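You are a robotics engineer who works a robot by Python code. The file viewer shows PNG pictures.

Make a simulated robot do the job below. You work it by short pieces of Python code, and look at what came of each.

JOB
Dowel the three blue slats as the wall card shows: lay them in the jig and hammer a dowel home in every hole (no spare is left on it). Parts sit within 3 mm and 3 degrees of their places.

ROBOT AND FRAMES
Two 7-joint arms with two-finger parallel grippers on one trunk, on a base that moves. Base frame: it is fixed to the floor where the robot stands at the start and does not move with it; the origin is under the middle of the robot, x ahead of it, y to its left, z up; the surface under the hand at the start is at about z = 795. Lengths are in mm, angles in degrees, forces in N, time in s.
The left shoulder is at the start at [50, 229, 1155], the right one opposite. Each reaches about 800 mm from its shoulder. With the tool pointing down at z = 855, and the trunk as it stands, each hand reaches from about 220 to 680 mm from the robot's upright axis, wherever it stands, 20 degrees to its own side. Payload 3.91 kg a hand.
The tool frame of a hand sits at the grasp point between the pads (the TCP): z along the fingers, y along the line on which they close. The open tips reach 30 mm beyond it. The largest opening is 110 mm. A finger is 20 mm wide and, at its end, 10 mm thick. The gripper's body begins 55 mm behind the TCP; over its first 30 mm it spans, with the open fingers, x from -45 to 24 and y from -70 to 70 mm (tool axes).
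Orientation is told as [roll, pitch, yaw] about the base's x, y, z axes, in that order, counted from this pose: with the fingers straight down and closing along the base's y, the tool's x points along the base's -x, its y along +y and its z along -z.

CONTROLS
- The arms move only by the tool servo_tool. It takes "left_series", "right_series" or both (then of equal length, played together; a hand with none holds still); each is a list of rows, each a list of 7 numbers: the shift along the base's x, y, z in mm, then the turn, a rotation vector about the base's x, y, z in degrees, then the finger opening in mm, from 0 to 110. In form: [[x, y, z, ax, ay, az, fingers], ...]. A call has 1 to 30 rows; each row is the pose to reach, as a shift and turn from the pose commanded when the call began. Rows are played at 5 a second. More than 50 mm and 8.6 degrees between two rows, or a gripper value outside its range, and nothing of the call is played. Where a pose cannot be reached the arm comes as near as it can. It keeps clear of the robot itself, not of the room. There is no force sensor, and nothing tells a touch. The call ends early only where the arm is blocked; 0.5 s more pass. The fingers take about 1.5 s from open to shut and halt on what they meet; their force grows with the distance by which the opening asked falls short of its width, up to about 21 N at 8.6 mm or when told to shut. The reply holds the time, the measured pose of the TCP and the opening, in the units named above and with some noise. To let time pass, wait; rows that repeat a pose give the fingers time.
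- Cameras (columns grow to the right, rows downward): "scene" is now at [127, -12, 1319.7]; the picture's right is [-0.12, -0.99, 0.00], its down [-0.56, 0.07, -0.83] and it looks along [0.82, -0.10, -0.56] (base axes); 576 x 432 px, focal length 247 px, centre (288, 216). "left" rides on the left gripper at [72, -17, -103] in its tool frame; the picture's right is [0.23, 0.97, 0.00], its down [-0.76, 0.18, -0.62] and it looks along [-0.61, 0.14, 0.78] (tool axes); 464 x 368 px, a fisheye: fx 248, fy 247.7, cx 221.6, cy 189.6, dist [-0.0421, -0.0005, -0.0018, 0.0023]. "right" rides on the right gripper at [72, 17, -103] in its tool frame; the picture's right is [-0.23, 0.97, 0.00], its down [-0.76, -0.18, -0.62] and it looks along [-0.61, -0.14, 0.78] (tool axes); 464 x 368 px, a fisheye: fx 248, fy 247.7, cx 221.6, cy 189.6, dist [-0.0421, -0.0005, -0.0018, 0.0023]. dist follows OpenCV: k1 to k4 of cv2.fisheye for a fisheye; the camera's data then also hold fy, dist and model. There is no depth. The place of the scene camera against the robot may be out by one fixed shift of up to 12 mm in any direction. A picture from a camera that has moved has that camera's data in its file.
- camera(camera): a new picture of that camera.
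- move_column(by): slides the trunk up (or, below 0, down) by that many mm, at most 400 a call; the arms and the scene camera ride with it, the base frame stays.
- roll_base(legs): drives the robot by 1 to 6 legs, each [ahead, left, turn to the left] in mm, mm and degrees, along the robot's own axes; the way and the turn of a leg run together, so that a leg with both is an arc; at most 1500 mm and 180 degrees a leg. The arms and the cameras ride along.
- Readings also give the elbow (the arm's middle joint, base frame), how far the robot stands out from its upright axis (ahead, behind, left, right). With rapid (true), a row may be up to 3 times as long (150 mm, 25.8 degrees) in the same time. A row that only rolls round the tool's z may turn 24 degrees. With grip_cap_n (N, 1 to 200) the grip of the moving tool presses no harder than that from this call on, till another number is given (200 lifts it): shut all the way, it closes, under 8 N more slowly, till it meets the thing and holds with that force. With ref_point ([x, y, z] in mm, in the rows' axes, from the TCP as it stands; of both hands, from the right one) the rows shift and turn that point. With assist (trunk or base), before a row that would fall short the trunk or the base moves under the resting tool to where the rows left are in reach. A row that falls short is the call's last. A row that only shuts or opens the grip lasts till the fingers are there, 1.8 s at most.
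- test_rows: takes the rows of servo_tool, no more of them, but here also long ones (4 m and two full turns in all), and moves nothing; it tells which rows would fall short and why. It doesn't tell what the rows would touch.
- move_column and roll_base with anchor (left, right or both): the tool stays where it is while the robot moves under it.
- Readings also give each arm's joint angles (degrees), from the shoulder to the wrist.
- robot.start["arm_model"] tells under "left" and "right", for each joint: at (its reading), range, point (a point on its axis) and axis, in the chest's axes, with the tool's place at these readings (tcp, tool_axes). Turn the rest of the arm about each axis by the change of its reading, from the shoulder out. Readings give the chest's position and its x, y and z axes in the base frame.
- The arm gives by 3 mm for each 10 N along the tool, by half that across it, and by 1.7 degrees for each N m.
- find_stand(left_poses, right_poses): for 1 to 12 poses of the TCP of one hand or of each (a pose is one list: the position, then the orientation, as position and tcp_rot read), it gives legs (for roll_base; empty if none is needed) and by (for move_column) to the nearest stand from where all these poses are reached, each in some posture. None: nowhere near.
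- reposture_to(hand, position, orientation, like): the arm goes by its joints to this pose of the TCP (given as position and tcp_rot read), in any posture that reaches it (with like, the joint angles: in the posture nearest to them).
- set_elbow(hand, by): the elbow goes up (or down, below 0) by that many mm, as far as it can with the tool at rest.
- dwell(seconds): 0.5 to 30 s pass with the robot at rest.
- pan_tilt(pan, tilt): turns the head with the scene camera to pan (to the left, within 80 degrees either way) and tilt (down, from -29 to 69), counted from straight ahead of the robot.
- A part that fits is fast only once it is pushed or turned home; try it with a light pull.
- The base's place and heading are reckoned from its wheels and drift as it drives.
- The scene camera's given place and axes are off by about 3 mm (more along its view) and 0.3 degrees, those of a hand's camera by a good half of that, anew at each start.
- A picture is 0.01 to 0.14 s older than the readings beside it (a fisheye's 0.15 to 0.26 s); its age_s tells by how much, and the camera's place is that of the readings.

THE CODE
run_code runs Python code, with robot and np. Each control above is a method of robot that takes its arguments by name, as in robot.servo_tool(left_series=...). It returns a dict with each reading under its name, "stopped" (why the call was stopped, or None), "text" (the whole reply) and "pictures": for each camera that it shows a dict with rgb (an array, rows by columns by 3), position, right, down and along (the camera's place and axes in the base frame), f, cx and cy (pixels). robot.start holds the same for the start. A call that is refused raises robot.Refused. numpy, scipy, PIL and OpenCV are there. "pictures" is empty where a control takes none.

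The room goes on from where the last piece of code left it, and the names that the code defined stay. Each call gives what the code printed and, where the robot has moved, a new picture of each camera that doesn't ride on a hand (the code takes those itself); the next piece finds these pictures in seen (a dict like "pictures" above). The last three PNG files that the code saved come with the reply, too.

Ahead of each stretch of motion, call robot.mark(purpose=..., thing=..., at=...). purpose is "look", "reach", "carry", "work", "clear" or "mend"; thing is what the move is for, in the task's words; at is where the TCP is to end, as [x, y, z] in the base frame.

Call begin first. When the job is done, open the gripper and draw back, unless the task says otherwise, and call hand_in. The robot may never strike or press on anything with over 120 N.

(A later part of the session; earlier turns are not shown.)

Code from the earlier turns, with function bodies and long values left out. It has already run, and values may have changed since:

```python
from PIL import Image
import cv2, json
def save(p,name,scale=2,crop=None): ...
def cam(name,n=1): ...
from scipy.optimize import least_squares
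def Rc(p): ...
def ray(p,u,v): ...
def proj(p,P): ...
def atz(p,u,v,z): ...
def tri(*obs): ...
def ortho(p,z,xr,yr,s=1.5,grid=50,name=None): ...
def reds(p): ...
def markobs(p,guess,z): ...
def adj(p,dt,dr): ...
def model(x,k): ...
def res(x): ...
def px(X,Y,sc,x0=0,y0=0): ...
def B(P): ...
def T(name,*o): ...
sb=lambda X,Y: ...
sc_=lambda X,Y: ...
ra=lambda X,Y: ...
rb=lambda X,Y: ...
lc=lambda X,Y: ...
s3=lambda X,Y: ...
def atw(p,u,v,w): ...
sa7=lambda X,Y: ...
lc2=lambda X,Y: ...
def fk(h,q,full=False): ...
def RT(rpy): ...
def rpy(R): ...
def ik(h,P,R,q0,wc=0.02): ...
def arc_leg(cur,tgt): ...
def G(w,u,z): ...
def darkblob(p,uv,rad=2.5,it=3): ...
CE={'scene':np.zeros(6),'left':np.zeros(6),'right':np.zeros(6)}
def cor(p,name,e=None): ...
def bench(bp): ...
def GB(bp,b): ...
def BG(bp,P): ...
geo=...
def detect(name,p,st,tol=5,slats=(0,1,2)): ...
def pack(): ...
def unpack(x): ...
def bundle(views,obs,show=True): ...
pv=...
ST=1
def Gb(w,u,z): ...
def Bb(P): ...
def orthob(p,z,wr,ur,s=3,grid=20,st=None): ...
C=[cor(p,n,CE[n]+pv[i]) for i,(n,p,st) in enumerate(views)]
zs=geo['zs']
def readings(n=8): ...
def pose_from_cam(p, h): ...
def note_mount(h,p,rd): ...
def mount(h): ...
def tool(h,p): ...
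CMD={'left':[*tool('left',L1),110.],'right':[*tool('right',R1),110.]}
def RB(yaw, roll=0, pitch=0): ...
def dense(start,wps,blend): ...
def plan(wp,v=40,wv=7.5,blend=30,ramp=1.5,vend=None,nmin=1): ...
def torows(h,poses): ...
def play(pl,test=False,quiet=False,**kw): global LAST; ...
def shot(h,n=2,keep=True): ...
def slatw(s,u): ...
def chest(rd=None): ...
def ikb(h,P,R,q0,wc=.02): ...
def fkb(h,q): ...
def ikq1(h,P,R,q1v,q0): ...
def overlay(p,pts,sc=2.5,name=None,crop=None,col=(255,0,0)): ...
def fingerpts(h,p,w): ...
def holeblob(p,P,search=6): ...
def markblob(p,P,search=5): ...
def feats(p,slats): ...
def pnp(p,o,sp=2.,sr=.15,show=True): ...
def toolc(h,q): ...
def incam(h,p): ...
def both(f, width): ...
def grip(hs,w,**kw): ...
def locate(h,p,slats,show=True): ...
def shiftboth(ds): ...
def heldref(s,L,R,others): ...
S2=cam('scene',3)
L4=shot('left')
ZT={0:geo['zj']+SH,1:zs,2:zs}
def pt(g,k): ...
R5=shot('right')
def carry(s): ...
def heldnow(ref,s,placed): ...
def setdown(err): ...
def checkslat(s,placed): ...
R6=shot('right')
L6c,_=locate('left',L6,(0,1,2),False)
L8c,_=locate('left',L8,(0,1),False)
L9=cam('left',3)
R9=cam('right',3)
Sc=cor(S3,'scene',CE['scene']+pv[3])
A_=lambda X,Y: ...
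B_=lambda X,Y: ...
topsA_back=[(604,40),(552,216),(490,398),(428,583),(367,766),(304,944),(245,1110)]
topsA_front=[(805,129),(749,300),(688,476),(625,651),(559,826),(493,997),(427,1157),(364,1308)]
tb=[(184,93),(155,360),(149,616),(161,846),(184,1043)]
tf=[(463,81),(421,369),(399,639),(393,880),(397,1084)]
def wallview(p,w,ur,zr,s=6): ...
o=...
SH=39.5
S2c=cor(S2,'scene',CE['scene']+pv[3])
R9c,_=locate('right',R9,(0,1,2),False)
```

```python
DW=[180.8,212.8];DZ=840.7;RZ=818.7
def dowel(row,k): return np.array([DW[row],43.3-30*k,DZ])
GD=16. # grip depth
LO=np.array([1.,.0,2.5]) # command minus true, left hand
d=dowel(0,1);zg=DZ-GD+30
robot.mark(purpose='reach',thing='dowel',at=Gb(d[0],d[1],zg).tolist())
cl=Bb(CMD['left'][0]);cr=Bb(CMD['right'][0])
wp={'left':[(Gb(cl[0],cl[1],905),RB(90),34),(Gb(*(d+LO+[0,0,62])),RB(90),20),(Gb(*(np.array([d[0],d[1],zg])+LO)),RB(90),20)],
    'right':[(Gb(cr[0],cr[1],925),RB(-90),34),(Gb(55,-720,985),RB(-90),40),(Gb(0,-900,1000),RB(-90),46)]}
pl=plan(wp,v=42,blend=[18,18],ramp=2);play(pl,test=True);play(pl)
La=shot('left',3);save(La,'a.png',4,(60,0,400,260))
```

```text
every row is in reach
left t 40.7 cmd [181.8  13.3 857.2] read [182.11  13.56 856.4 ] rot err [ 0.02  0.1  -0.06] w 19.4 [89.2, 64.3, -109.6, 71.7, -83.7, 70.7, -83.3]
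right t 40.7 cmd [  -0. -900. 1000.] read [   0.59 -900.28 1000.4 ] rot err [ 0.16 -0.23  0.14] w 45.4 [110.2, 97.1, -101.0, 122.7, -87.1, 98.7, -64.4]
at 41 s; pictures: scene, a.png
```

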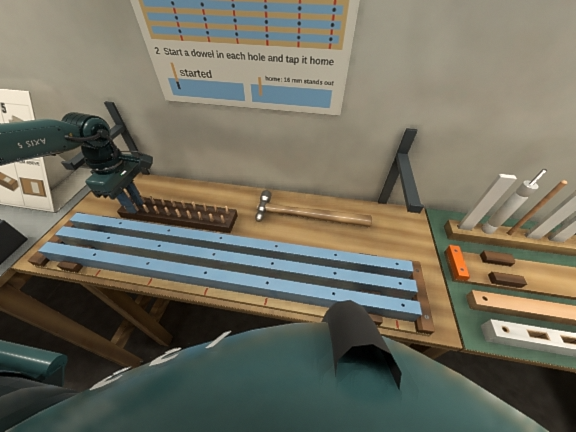

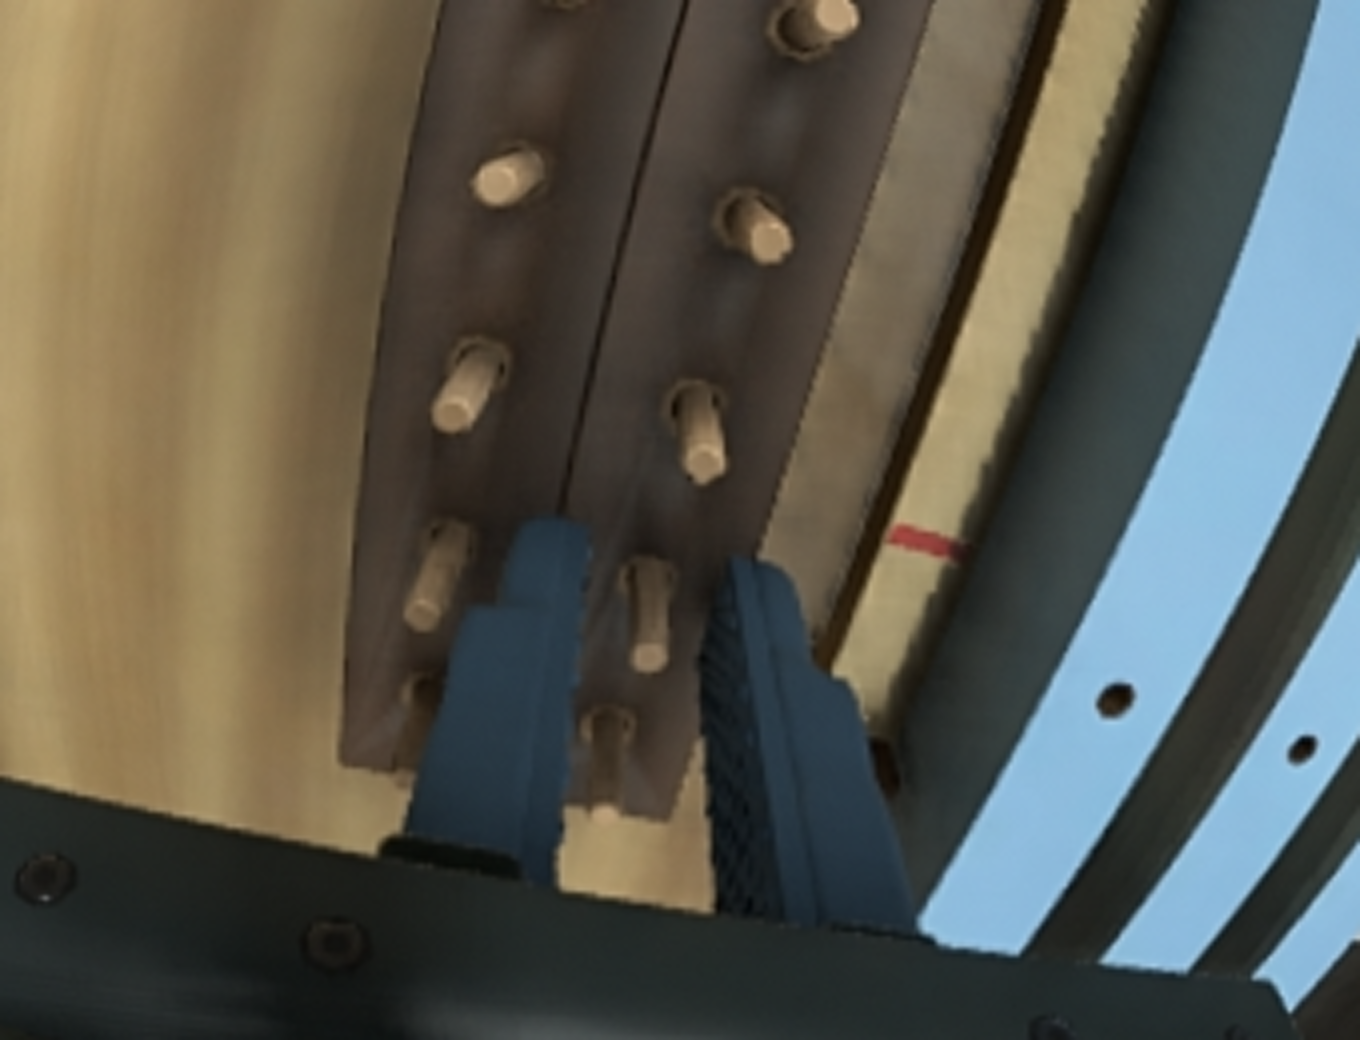

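```python
from scipy.ndimage import map_coordinates, gaussian_filter1d
from scipy.spatial import ConvexHull
def camB(p):
    # camera expressed in bench coordinates
    t,R=bench(geo['bp'][ST]);q=dict(p);q['position']=(p['position']-t)@R;q['right'],q['down'],q['along']=(R.T@Rc(p)).T;return q
def edges(p,img,P,Nout,Tn,pol,rng=3.,minc=25):
    uv=proj(p,P);t=proj(p,P+.1*Tn)-uv;t/=np.linalg.norm(t,axis=1)[:,None]+1e-12
    n=np.c_[-t[:,1],t[:,0]];o=proj(p,P+.1*Nout)-uv;n*=np.where((n*o).sum(1)<0,-1,1)[:,None]
    s=np.arange(-rng-2,rng+2.01,.125);X=uv[:,None]+s[None,:,None]*n[:,None]
    pr=map_coordinates(img,[X[...,1],X[...,0]],order=1,mode='nearest')
    g=-pol*gaussian_filter1d(pr,5,axis=1,order=1)*8
    m=np.abs(s)<=rng;i=np.argmax(np.where(m,g,-1e9),1);ii=np.arange(len(P))
    a,b,c=g[ii,i-1],g[ii,i],g[ii,i+1];off=s[i]+.125*np.clip(.5*(a-c)/(a-2*b+c-1e-9),-1,1)
    ok=(b*2>minc)&(np.abs(s[i])<rng-.1)&(uv[:,0]>4)&(uv[:,0]<459)&(uv[:,1]>3)&(uv[:,1]<360)&(np.hypot(uv[:,0]-222,uv[:,1]-190)<245)
    return uv+off[:,None]*n,n,ok
def gripmask(h,w,grow=3):
    q=incam(h,La);m=np.zeros((368,464),np.uint8)
    for sg in(-1,1):
        for z0,z1,t0,t1 in((31,0,11,11),(3,-57,17,21)):
            P=np.array([[x,sg*(w/2+y),z] for x in(-10.5,10.5) for z,t in((z0,t0),(z1,t1),((z0+z1)/2,(t0+t1)/2)) for y in(0,t)])
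            cv2.fillConvexPoly(m,cv2.convexHull(np.round(proj(q,P)).astype(np.int32)),1)
    ys=np.linspace(-56,56,20);P=np.r_[np.c_[np.full(20,24.),ys,np.full(20,-56.)]];uv=proj(q,P)
    uv=uv[np.argsort(uv[:,0])];cv2.fillPoly(m,[np.round(np.r_[uv,[[464,uv[-1,1]+60],[464,368],[0,368],[0,uv[0,1]+60]]]).astype(np.int32)],1)
    return cv2.dilate(m,np.ones((2*grow+1,2*grow+1)))>0
def cylsil(p,top,axis,r,l0,l1,ch=.7,nside=6,end=True):
    # silhouette samples of a cylinder whose end centre is top, axis pointing out of that end; sides from l0 to l1 under the end
    v=top-p['position'];e1=np.cross(axis,v);e1/=np.linalg.norm(e1);e2=np.cross(axis,e1)
    sg=1 if v@axis<0 else -1      # end faces the camera: far rim outlines it; else near rim
    e2=e2*np.sign(e2@v)*sg;P=[];N=[];T=[]
    for l in np.linspace(l0,l1,nside):
        for s in(-1,1):P.append(top-axis*l+s*r*e1);N.append(s*e1);T.append(axis)
    if end:
        for a in np.radians(np.linspace(-70,70,9)):
            d=e2*np.cos(a)+e1*np.sin(a);P.append(top-axis*ch+r*d);N.append(d);T.append(np.cross(axis,d))
    return np.array(P),np.array(N),np.array(T)
def line(a,b,n,nout):
    a=np.array(a,float);b=np.array(b,float);P=a+(b-a)*np.linspace(0,1,n)[:,None]
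    return P,np.tile(np.array(nout,float),(n,1)),np.tile((b-a)/np.linalg.norm(b-a),(n,1))
def circ(c,r,n=20):
    a=np.linspace(0,2*np.pi,n,endpoint=False);d=np.c_[np.cos(a),np.sin(a),0*a];return c+r*d,d,np.c_[-d[:,1],d[:,0],0*a]
ZU=np.array([0,0,1.])
def visible(p,P,mask):
    uv=np.round(proj(p,P)).astype(int);return ~mask[np.clip(uv[:,1],0,367),np.clip(uv[:,0],0,463)]
def fitcam(p,groups,mask,rngs=(6,3,1.5),sp=2.5,sr=.2,draw=None,extra=None):
    # groups(q) -> list of (name,img,pol,P,N,T,sigma_shift(3)) ; each group may shift by its own small vector
    q=p;x=np.zeros(6);sh={}
    for rng in rngs:
        G_=groups(q);O=[]
        for name,img,pol,P,N,T,sg in G_:
            Ps=P+sh.get(name,0);tg,n,ok=edges(q,img,Ps,N,T,pol,rng);ok&=visible(q,Ps,mask)
            if ok.sum()>=4:O.append((name,P[ok],tg[ok],n[ok],np.array(sg,float)))
        names=sorted({o[0] for o in O});cls=sorted({o[0][0] for o in O});SG={o[0]:o[4] for o in O}
        Pall=np.concatenate([o[1] for o in O]);tg=np.concatenate([o[2] for o in O]);nn=np.concatenate([o[3] for o in O])
        gi=np.concatenate([[names.index(o[0])]*len(o[1]) for o in O]);ci=np.concatenate([[cls.index(o[0][0])]*len(o[1]) for o in O]);S_=np.array([SG[k] for k in names]);K=len(names)
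        def res(y):
            qq=adj(p,y[:3],y[3:6]);s_=y[6:6+3*K].reshape(-1,3)*S_
            return np.r_[(((proj(qq,Pall+s_[gi])-tg)*nn).sum(1)+y[6+3*K:][ci])/.4,y[:3]/sp,y[3:6]/sr,y[6:6+3*K],y[6+3*K:]/.4]
        f=least_squares(res,np.r_[x,np.zeros(3*K+len(cls))],loss='cauchy',f_scale=1.5)
        x=f.x[:6];q=adj(p,x[:3],x[3:]);sh={k:f.x[6+3*i:9+3*i]*S_[i] for i,k in enumerate(names)} if rng<rngs[0] else {}
    r_=f.fun[:len(tg)]*.4;info=dict(x=x,sh=sh,bias=dict(zip(cls,f.x[6+3*K:].round(2))),med=float(np.median(np.abs(r_))),n=len(tg),tg=tg,r=r_,cnt={k:int((gi==i).sum()) for i,k in enumerate(names)})
    return q,info
def drawfit(p,info,name,sc=4,crop=(60,0,400,260),more=()):
    im=cv2.resize(np.ascontiguousarray(p['rgb'][crop[1]:crop[3],crop[0]:crop[2]]),None,fx=sc,fy=sc,interpolation=cv2.INTER_CUBIC)
    for (u,v),r_ in zip(info['tg'],info['r']): cv2.circle(im,(int((u-crop[0]+.5)*sc),int((v-crop[1]+.5)*sc)),1,(0,255,0) if abs(r_)<.6 else (255,0,0),-1)
    for u,v in more: cv2.circle(im,(int((u-crop[0]+.5)*sc),int((v-crop[1]+.5)*sc)),2,(255,0,255),-1)
    if name: Image.fromarray(im).save(name)
    return im
TAKEN=set();STARTED={}
def hole(c,s): return pt(geo,('h',c,s))
def slatgroups(p,q,u0,slats=(0,1,2),holes=True):
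    Bc=p['rgb'][...,2].astype(float);G_=[]
    for s in slats:
        for e in(-1,1):
            G_.append((('s',s),Bc,1,*line([slatw(s,u0-95)+e*12.75,u0-95,ZT[s]],[slatw(s,u0+60)+e*12.75,u0+60,ZT[s]],22,[e,0,0]),[.3,0,.1]))
        for c in range(6):
            if holes and (c,s) not in STARTED and -100<hole(c,s)[1]-u0<80: G_.append((('h',c,s),Bc,-1,*circ(hole(c,s),3.4),[.4,.5,.1]))
    return G_
def rackfit(p,skip=None,w=20):
    pb=camB(cor(p,'left'));u0=toolc('left',pb)[0][1];Rc_=p['rgb'][...,0].astype(float)
    def groups(q):
        G_=[]
        for row in(0,1):
            for k in range(10):
                d=dowel(row,k)
                if (row,k) not in TAKEN and (row,k)!=skip and -100<d[1]-u0<20: G_.append((('d',row,k),Rc_,1,*cylsil(q,d,ZU,3,1.5,9,nside=4),[.15,.15,.1]))
        G_.append((('r',0),Rc_,-1,*line([RW[0],max(u0-90,-240),RZ],[RW[0],min(u0+20,55),RZ],20,[-1,0,0]),[.1,0,.05]))
        G_.append((('r',1),Rc_,-1,*line([RW[1],max(u0-90,-240),RZ],[RW[1],min(u0+20,55),RZ],20,[1,0,0]),[.1,0,.05]))
        return G_+slatgroups(p,q,u0,(1,2))
    return fitcam(pb,groups,gripmask('left',w))
RW=[164.8,228.8]
import time;t0=time.time()
q,info=rackfit(La);print(time.time()-t0,toolc('left',q)[0],{k:v for k,v in info.items() if k not in('tg','r')});drawfit(La,info,'a.png')
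```

```text
1.154006004333496 [181.34  12.71 854.71] {'x': array([-0.23, -3.16, -1.81, -0.1 ,  0.34,  0.07]), 'sh': {('d', 0, 1): array([-0.03,  0.04,  0.01]), ('d', 0, 2): array([-0.1 , -0.1 , -0.01]), ('d', 0, 3): array([ 0.  , -0.01, -0.  ]), ('d', 0, 4): array([ 0.03,  0.04, -0.  ]), ('d', 1, 1): array([0.05, 0.07, 0.02]), ('d', 1, 2): array([-0.01,  0.01,  0.  ]), ('d', 1, 3): array([-0.15, -0.09, -0.01]), ('h', 0, 1): array([ 0.04,  0.19, -0.  ]), ('h', 0, 2): array([-0.35,  0.14,  0.02]), ('r', 0): array([ 0.07,  0.  , -0.  ]), ('r', 1): array([0.03, 0.  , 0.  ]), ('s', 1): array([ 0.17, -0.  ,  0.  ]), ('s', 2): array([-0.37, -0.  , -0.02])}, 'bias': {'d': np.float64(-0.46), 'h': np.float64(-0.28), 'r': np.float64(-0.47), 's': np.float64(-0.4)}, 'med': 0.12769510025216546, 'n': 234, 'cnt': {('d', 0, 1): 14, ('d', 0, 2): 15, ('d', 0, 3): 14, ('d', 0, 4): 7, ('d', 1, 1): 7, ('d', 1, 2): 17, ('d', 1, 3): 17, ('h', 0, 1): 20, ('h', 0, 2): 20, ('r', 0): 14, ('r', 1): 19, ('s', 1): 36, ('s', 2): 34}}
at 41 s; pictures: a.png
```

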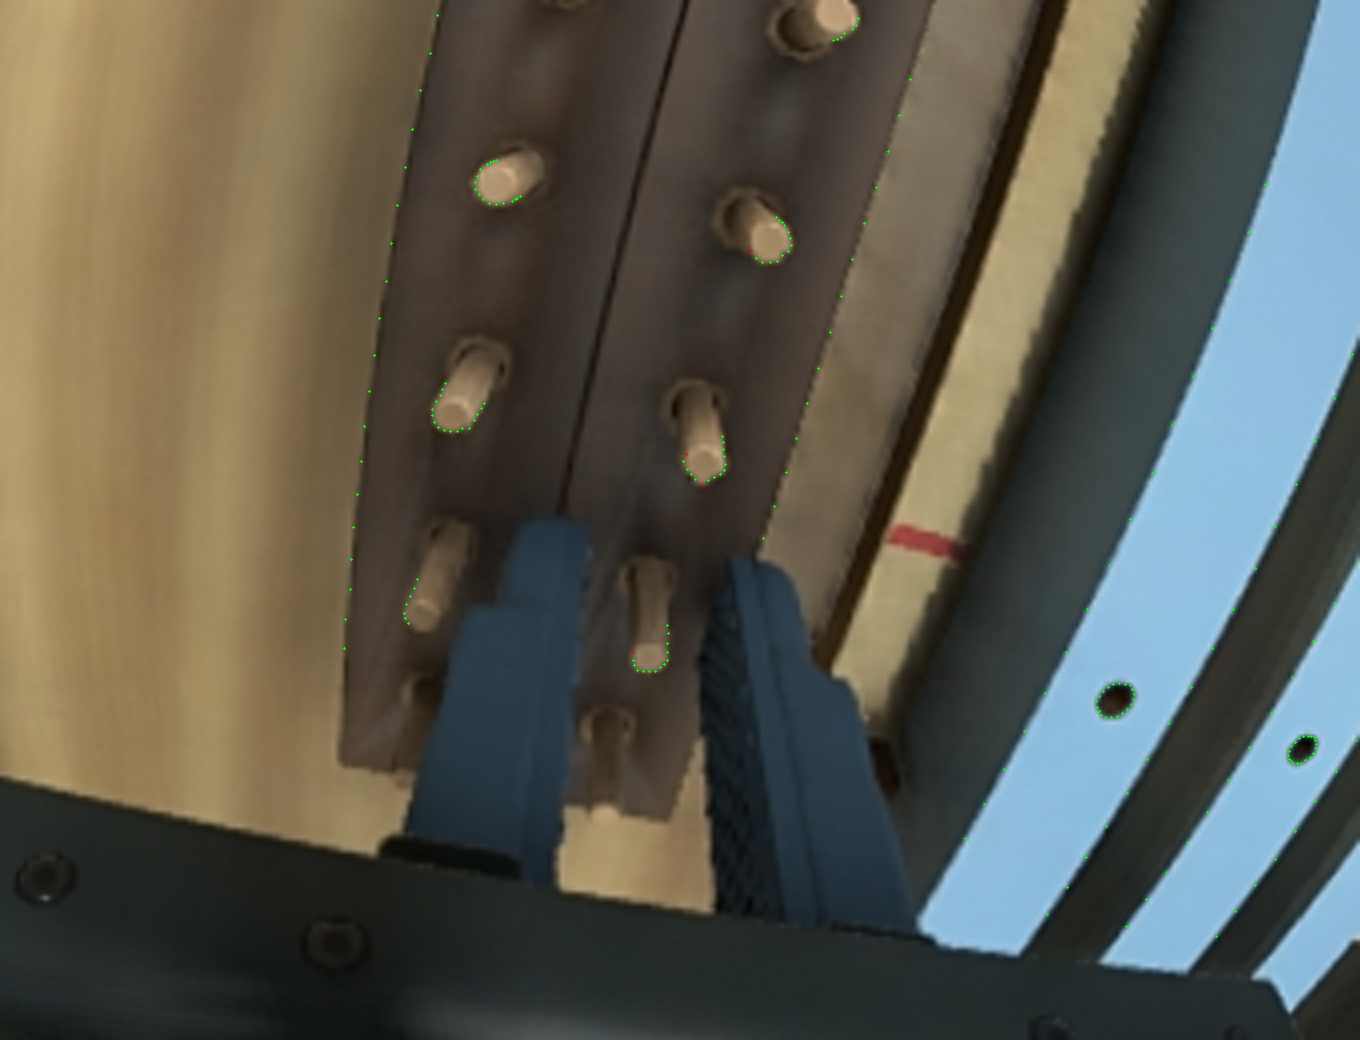

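```python
grip(('left',),0)
Lb=shot('left',2);q,info=rackfit(Lb,skip=(0,1),w=6);Pt,Rt=toolc('left',q);print(Pt,info['med'])
tip=Rt.T@(dowel(0,1)-[0,0,40]-Pt);print('tip in tool',tip);TAKEN.add((0,1))
H=hole(0,0);HOV=6.
tgt=H+[0,0,tip[2]+HOV]+np.array([0,tip[0],0])+LO
robot.mark(purpose='carry',thing='dowel',at=Gb(*(tgt-[0,0,HOV+8])).tolist())
c0=Bb(CMD['left'][0])
pl=plan({'left':[(Gb(c0[0],c0[1],c0[2]+24),RB(90),0),(Gb(c0[0],c0[1],935),RB(90),0),(Gb(tgt[0],tgt[1],940),RB(90),0),(Gb(*tgt),RB(90),0)]},v=40,blend=[0,45,28],ramp=2.5)
play(pl)
Lc=shot('left',3);save(Lb,'a.png',4,(60,0,400,260));save(Lc,'b.png',4,(60,0,400,260));save(Lc,'c.png',14,(185,95,265,185))
```

```text
left t 41.5 cmd [181.8  13.3 857.2] read [182.19  13.67 856.2 ] rot err [ 0.02  0.1  -0.06] w 4.5 [89.2, 64.3, -109.6, 71.7, -83.7, 70.7, -83.3]
[181.13  12.8  855.22] 0.11306891575822114
tip in tool [-0.5   0.02 54.52]
left t 43.6 cmd [ 23.    -0.4  908.16] read [ 22.17  -1.27 907.1 ] rot err [ 0.03  0.2  -0.06] w 4.5 [97.3, 96.3, -107.2, 112.6, -94.5, 81.3, -72.9]
at 44 s; pictures: scene, a.png, b.png, c.png
```

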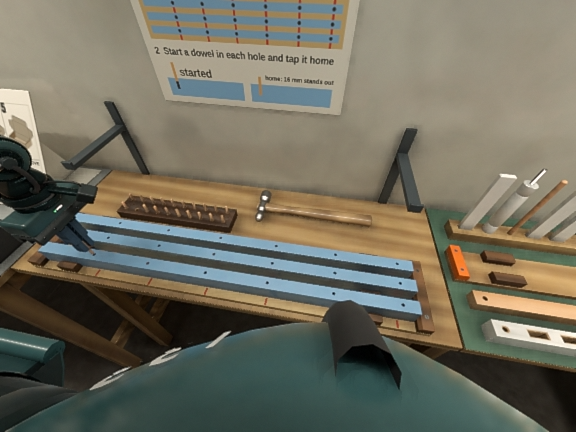

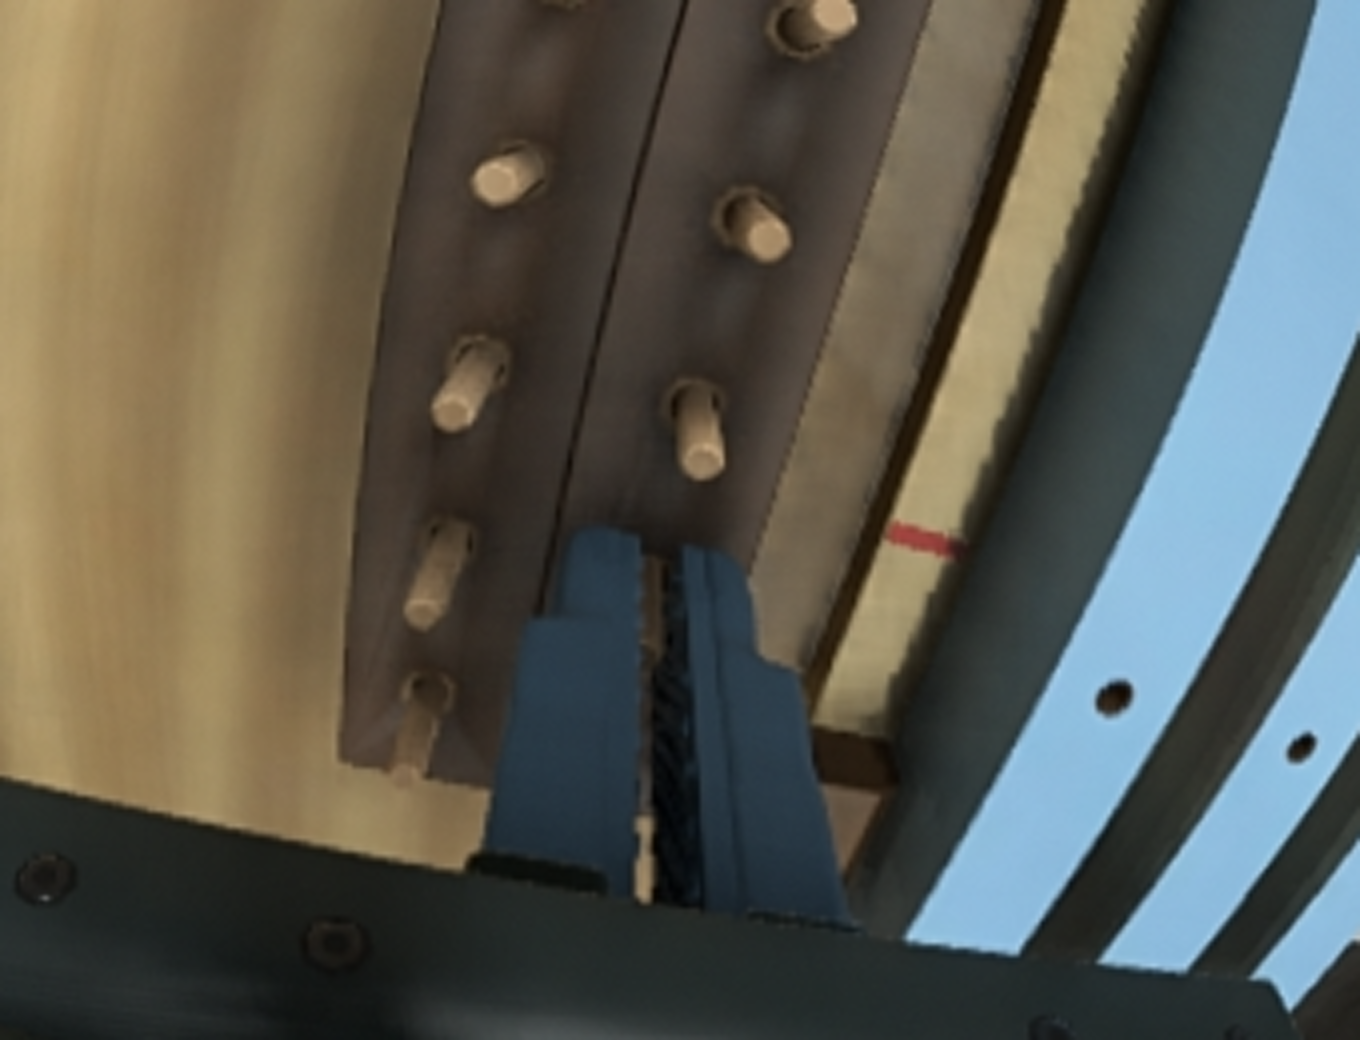

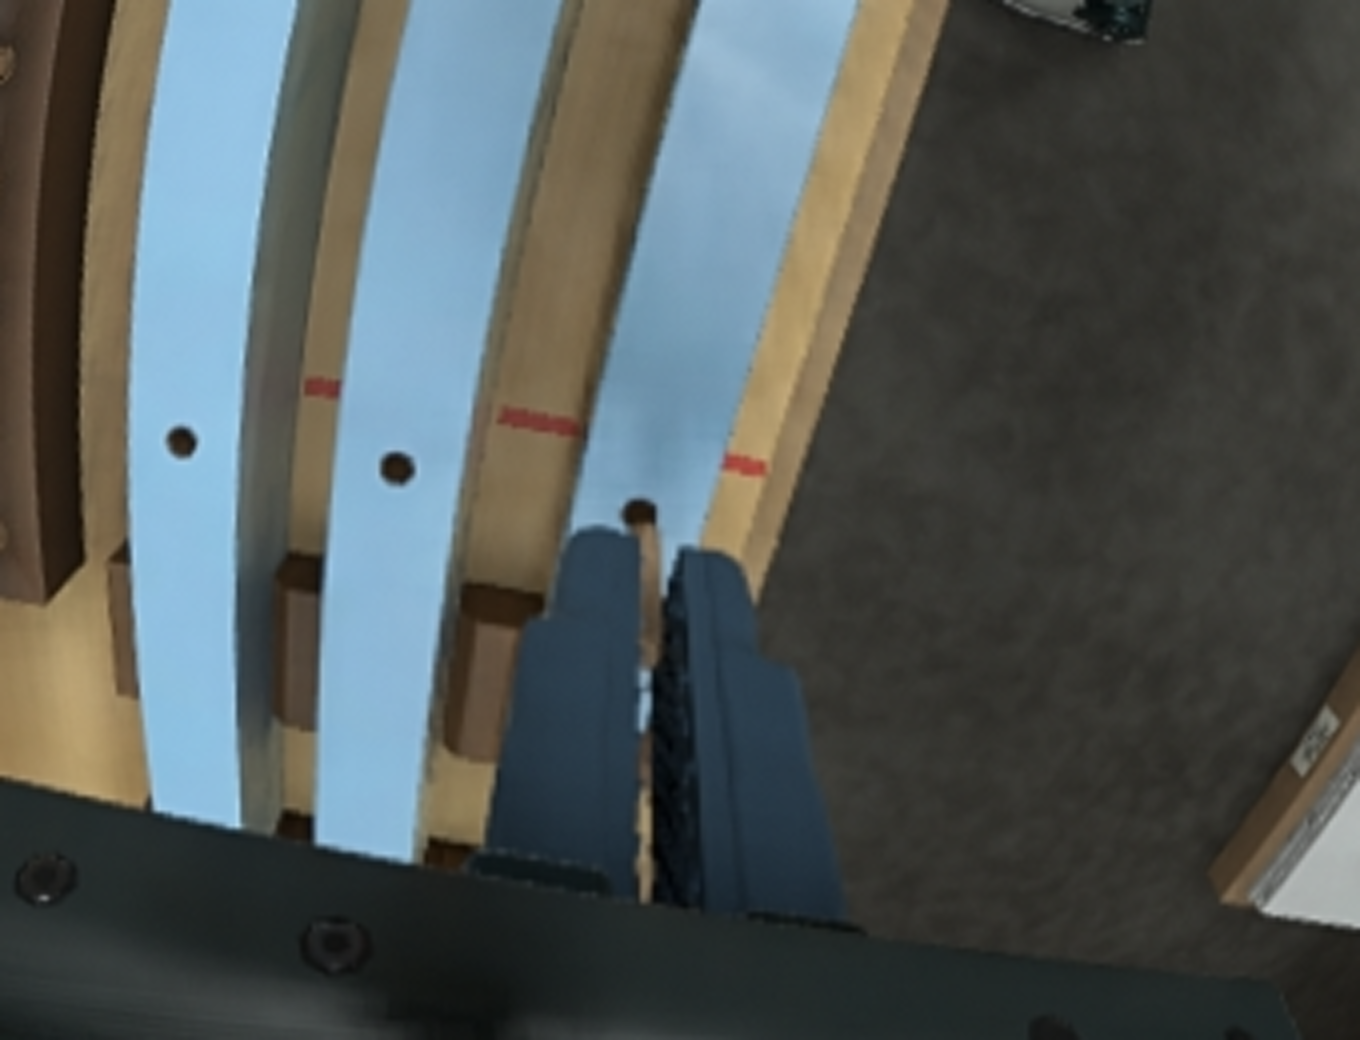

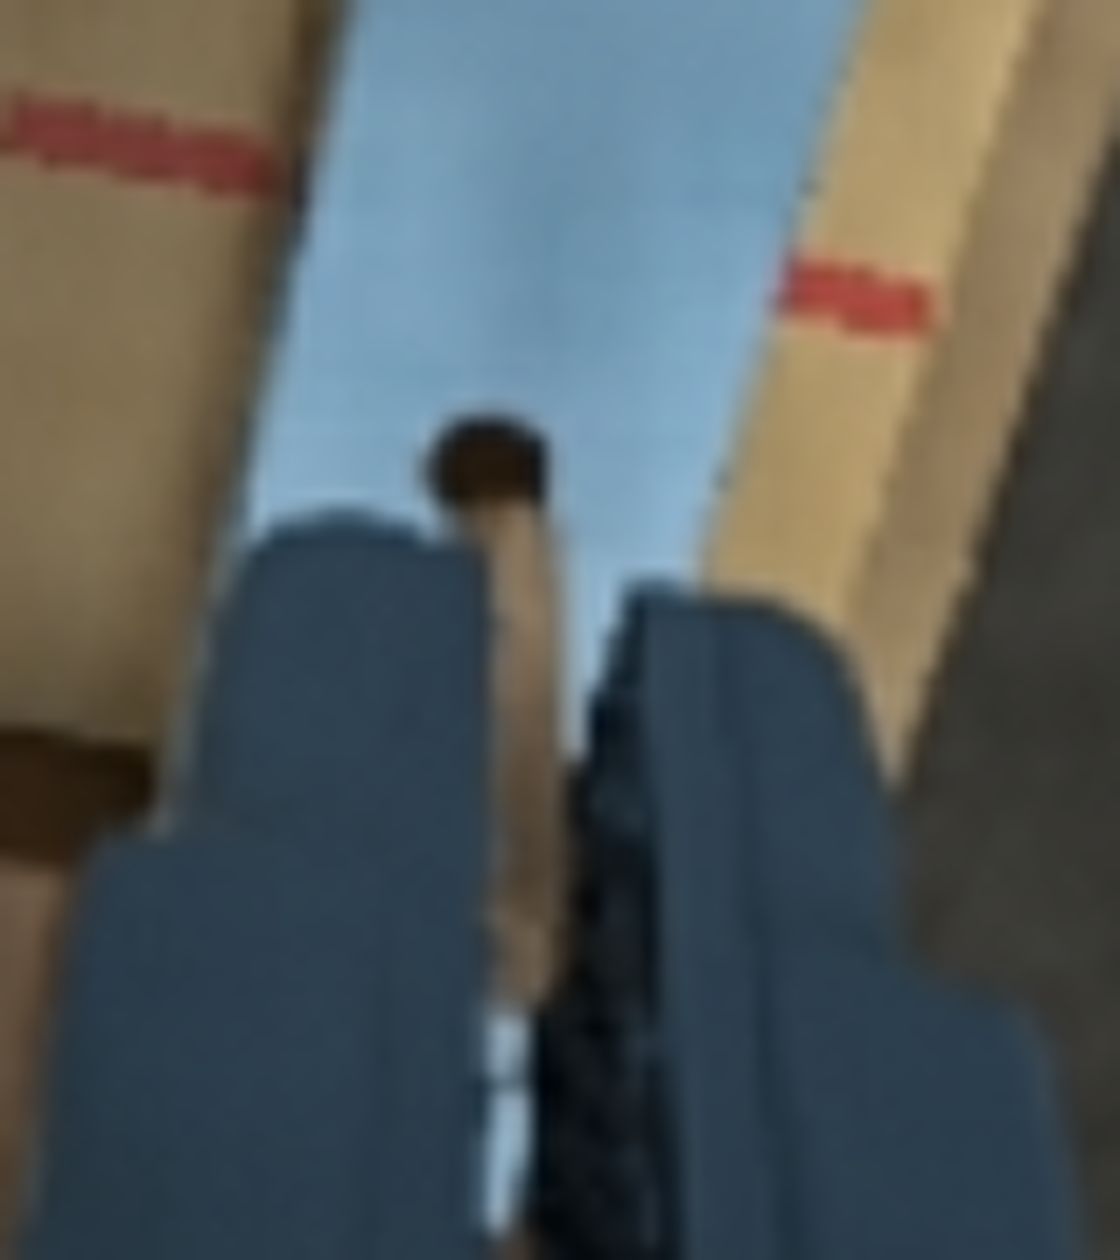

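```python
def tipfit(p,tip0,show=False):
    q=incam('left',p);img=p['rgb'][...,0]-.4545*p['rgb'][...,2].astype(float);fm=gripmask('left',8.,0)
    x=np.array([tip0[0],0.]);
    for rng in(3,2,1.5):
        t=np.array([x[0],x[1],tip0[2]]);P,N,T=cylsil(q,t,ZU,3,2,26,nside=10)
        keep=np.r_[N[:20,1]>0,np.ones(9,bool)]
        tg,n,ok=edges(q,img,P,N,T,1,rng,minc=14);ok&=keep&(visible(q,P,fm)|(np.arange(29)<20))
        dP=P-t
        def res(y): return np.r_[(((proj(q,dP[ok]+[y[0],y[1],tip0[2]])-tg[ok])*n[ok]).sum(1)-.3)/.3,(y[0]-tip0[0])/1.,y[1]/.4]
        f=least_squares(res,x,loss='cauchy');x=f.x
    return np.array([x[0],x[1],tip0[2]]),tg[ok],int(ok[20:].sum())
def hoverfit(p,c,s,tipT,w=6,held=True):
    pb=camB(cor(p,'left'));u0=toolc('left',pb)[0][1];m=gripmask('left',w,2)
    if held:
        q=incam('left',p);P=np.concatenate([circ(np.array([tipT[0],tipT[1],z]),3.1,16)[0] for z in(tipT[2]-.5,tipT[2]-40)])
        mm=np.zeros((368,464),np.uint8);cv2.fillConvexPoly(mm,cv2.convexHull(np.round(proj(q,P)).astype(np.int32)),1);m=m|(cv2.dilate(mm,np.ones((3,3)))>0)
    def groups(q):
        G_=slatgroups(p,q,u0)
        return [g if g[0]!=('h',c,s) else (g[0],g[1],g[2],*circ(hole(c,s),3.4,36),g[6]) for g in G_]
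    return fitcam(pb,groups,m,rngs=(6,2.5,1.5))
def measure(p,c,s,tip0,name=None):
    tipT,tpts,ne=tipfit(p,tip0);q,info=hoverfit(p,c,s,tipT);Pt,Rt=toolc('left',q)
    X=Pt+Rt@tipT;Hh=hole(c,s)+info['sh'].get(('h',c,s),0)
    im=drawfit(p,info,name,10,(180,100,260,175),more=tpts)
    print(' tipT',tipT,'arc',ne,'tool',Pt,'tip-hole',X-Hh,'hole pts',info['cnt'].get(('h',c,s)),'med',round(info['med'],2),'tilt',rpy(Rt)[:2])
    return X-Hh,tipT,info,im
e,tipT,info,_=measure(Lc,0,0,tip,'a.png');print({k:v for k,v in info.items() if k not in('tg','r')});drawfit(Lc,info,'b.png')
```

```text
tipT [-1.18 -0.88 54.52] arc 7 tool [ 21.2   -1.77 910.43] tip-hole [-0.07 -0.85 10.76] hole pts 20 med 0.1 tilt [0.46 0.16]
{'x': array([ 0.51, -1.98,  4.93, -0.14,  0.32, -0.04]), 'sh': {('h', 0, 0): array([-0.29,  0.01,  0.  ]), ('h', 0, 1): array([0.74, 0.09, 0.01]), ('h', 0, 2): array([ 0.  , -0.04, -0.  ]), ('s', 0): array([-0.19,  0.  , -0.02]), ('s', 1): array([ 0.73, -0.  , -0.  ]), ('s', 2): array([-0.08,  0.  ,  0.01])}, 'bias': {'h': np.float64(-0.22), 's': np.float64(-0.67)}, 'med': 0.0976139025461922, 'n': 167, 'cnt': {('h', 0, 0): 20, ('h', 0, 1): 20, ('h', 0, 2): 20, ('s', 0): 26, ('s', 1): 41, ('s', 2): 40}}
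at 44 s; pictures: a.png, b.png
```

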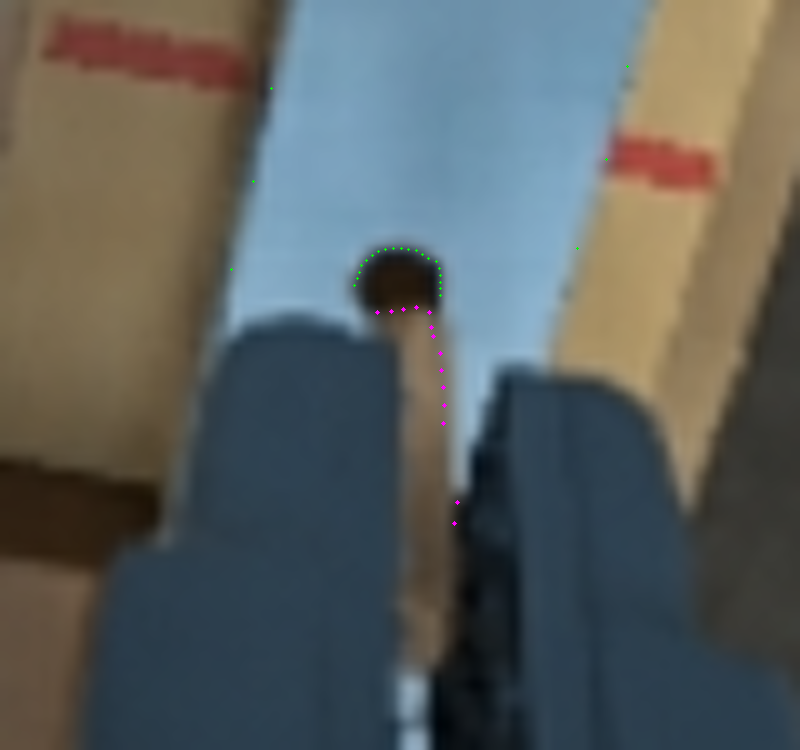

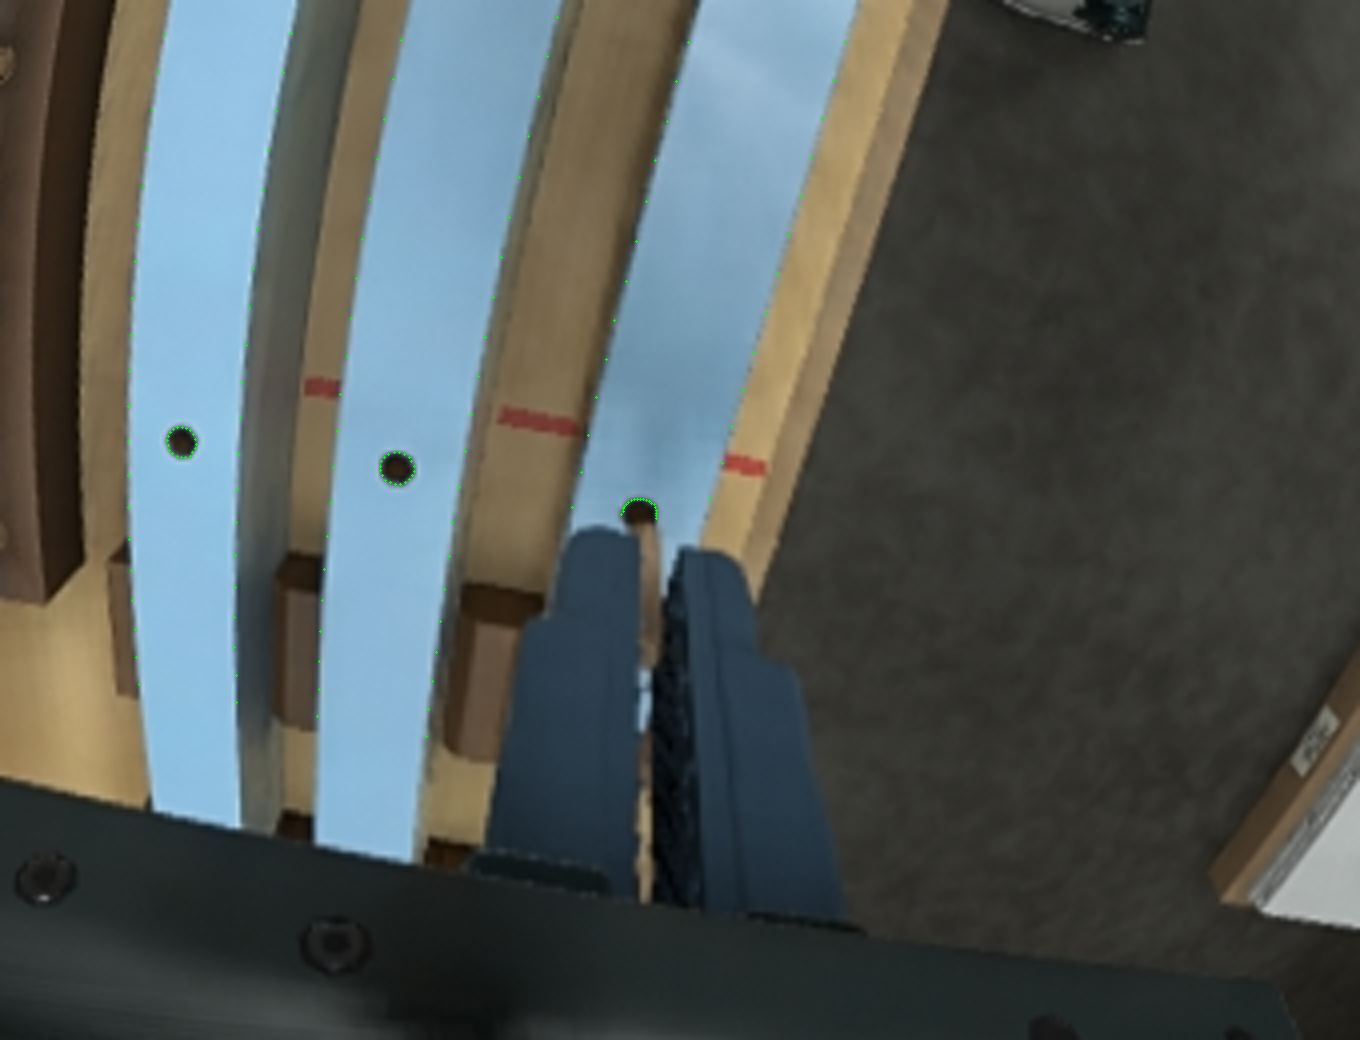

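```python
def unocc(q,P,placed=(0,1,2),m=1.2):
    ok=np.ones(len(P),bool);c=q['position']
    for s in placed:
        w0=geo['sl'][s][0]
        for z in np.linspace(geo['zj']+.5,ZT[s],12):
            t=(z-P[:,2])/(c[2]-P[:,2]);w=P[:,0]+t*(c[0]-P[:,0]);ok&=~((np.abs(w-w0)<12.5+m)&(t>=0))
    return ok
ML,MW=8.9,1.5
def markgroups(p,q,u0,placed=(0,1,2),span=(-100,85)):
    Gc=p['rgb'][...,1].astype(float);G_=[]
    for c in range(6):
        for r_ in range(4):
            M=pt(geo,('m',c,r_))
            if not span[0]<M[1]-u0<span[1]: continue
            parts=[line(M+[-6,e*MW,0],M+[6,e*MW,0],7,[0,e,0]) for e in(-1,1)]
            P,N,T=[np.concatenate(a) for a in zip(*parts)];k=unocc(q,P,placed)
            G_.append((('m',c,r_),Gc,-1,P[k],N[k],T[k],[.03,.03,.03]))
            parts=[line(M+[e*ML,-.6,0],M+[e*ML,.6,0],4,[e,0,0]) for e in(-1,1)]
            P,N,T=[np.concatenate(a) for a in zip(*parts)];k=unocc(q,P,placed)
            G_.append((('n',c,r_),Gc,-1,P[k],N[k],T[k],[.03,.03,.03]))
    return [g for g in G_ if len(g[3])>=4]
def trial(h,p,w,placed,name=None,sg=1.,extra=None,span=(-100,85),rngs=(6,2.5,1.5)):
    pb=camB(cor(p,h));u0=toolc(h,pb)[0][1]
    def groups(q):
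        G_=[(g[0],*g[1:6],[sg,sg*(g[0][0]=='h'),.02]) for g in slatgroups(p,q,u0,placed)]
        return G_+markgroups(p,q,u0,placed,span)
    q,info=fitcam(pb,groups,gripmask(h,w),rngs=rngs)
    print(h,'tool',toolc(h,q)[0],'x',info['x'],info['bias'],round(info['med'],2),{k:v[:2] for k,v in info['sh'].items() if k[0] in 'sh'},[k for k in info['cnt'] if k[0]=='n'])
    if name: drawfit(p,info,name)
    return q,info
trial('left',L4,35,(0,),'a.png');trial('left',L9,34,(0,1,2));trial('left',Lc,10,(0,1,2),'b.png');
# jig plate edges and mark ends in ortho
q4,_=trial('left',L4,35,(0,))
def orthoq(q,z,wr,ur,s=8):
    ws=np.arange(wr[1],wr[0],-1/s);us=np.arange(ur[1],ur[0],-1/s);Uu,Ww=np.meshgrid(us,ws);uv=proj(q,np.stack([Ww,Uu,np.full_like(Ww,z)],-1)).astype(np.float32)
    return cv2.remap(q['rgb'],uv[...,0],uv[...,1],cv2.INTER_CUBIC)
Image.fromarray(orthoq(q4,geo['zj'],(-20,160),(-150,-100))).save('c.png')
```

```text
left tool [ 21.74 -71.38 850.96] x [ 0.62 -2.47 -1.2   0.04  0.18  0.1 ] {'h': np.float64(-0.15), 'm': np.float64(0.66), 'n': np.float64(-0.54), 's': np.float64(-1.24)} 0.13 {('h', 1, 0): array([-0.7 , -0.14]), ('s', 0): array([-0.76, -0.  ])} [('n', 0, 2), ('n', 0, 3), ('n', 1, 1), ('n', 1, 2), ('n', 1, 3)]
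left tool [109.98 -62.31 854.19] x [-0.05 -3.13  0.23 -0.07 -0.19  0.13] {'h': np.float64(-0.15), 'm': np.float64(0.71), 's': np.float64(-0.7)} 0.13 {('h', 1, 0): array([-0.58, -0.36]), ('h', 1, 1): array([ 0.32, -0.13]), ('h', 1, 2): array([ 0.08, -0.04]), ('s', 0): array([-0.43, -0.  ]), ('s', 1): array([ 0.36, -0.  ]), ('s', 2): array([ 0.18, -0.  ])} []
left tool [ 20.    -2.93 913.64] x [-0.81 -3.29  8.06 -0.06  0.24 -0.02] {'h': np.float64(-0.13), 'm': np.float64(0.64), 'n': np.float64(-0.1), 's': np.float64(-0.36)} 0.09 {('h', 0, 0): array([-1.79,  0.39]), ('h', 0, 1): array([0.21, 0.48]), ('h', 0, 2): array([0.34, 0.39]), ('s', 0): array([-1.6, -0. ]), ('s', 1): array([ 0.19, -0.  ]), ('s', 2): array([0.23, 0.  ])} [('n', 0, 0)]
left tool [ 21.74 -71.38 850.96] x [ 0.62 -2.47 -1.2   0.04  0.18  0.1 ] {'h': np.float64(-0.15), 'm': np.float64(0.66), 'n': np.float64(-0.54), 's': np.float64(-1.24)} 0.13 {('h', 1, 0): array([-0.7 , -0.14]), ('s', 0): array([-0.76, -0.  ])} [('n', 0, 2), ('n', 0, 3), ('n', 1, 1), ('n', 1, 2), ('n', 1, 3)]
at 44 s; pictures: a.png, b.png, c.png
```

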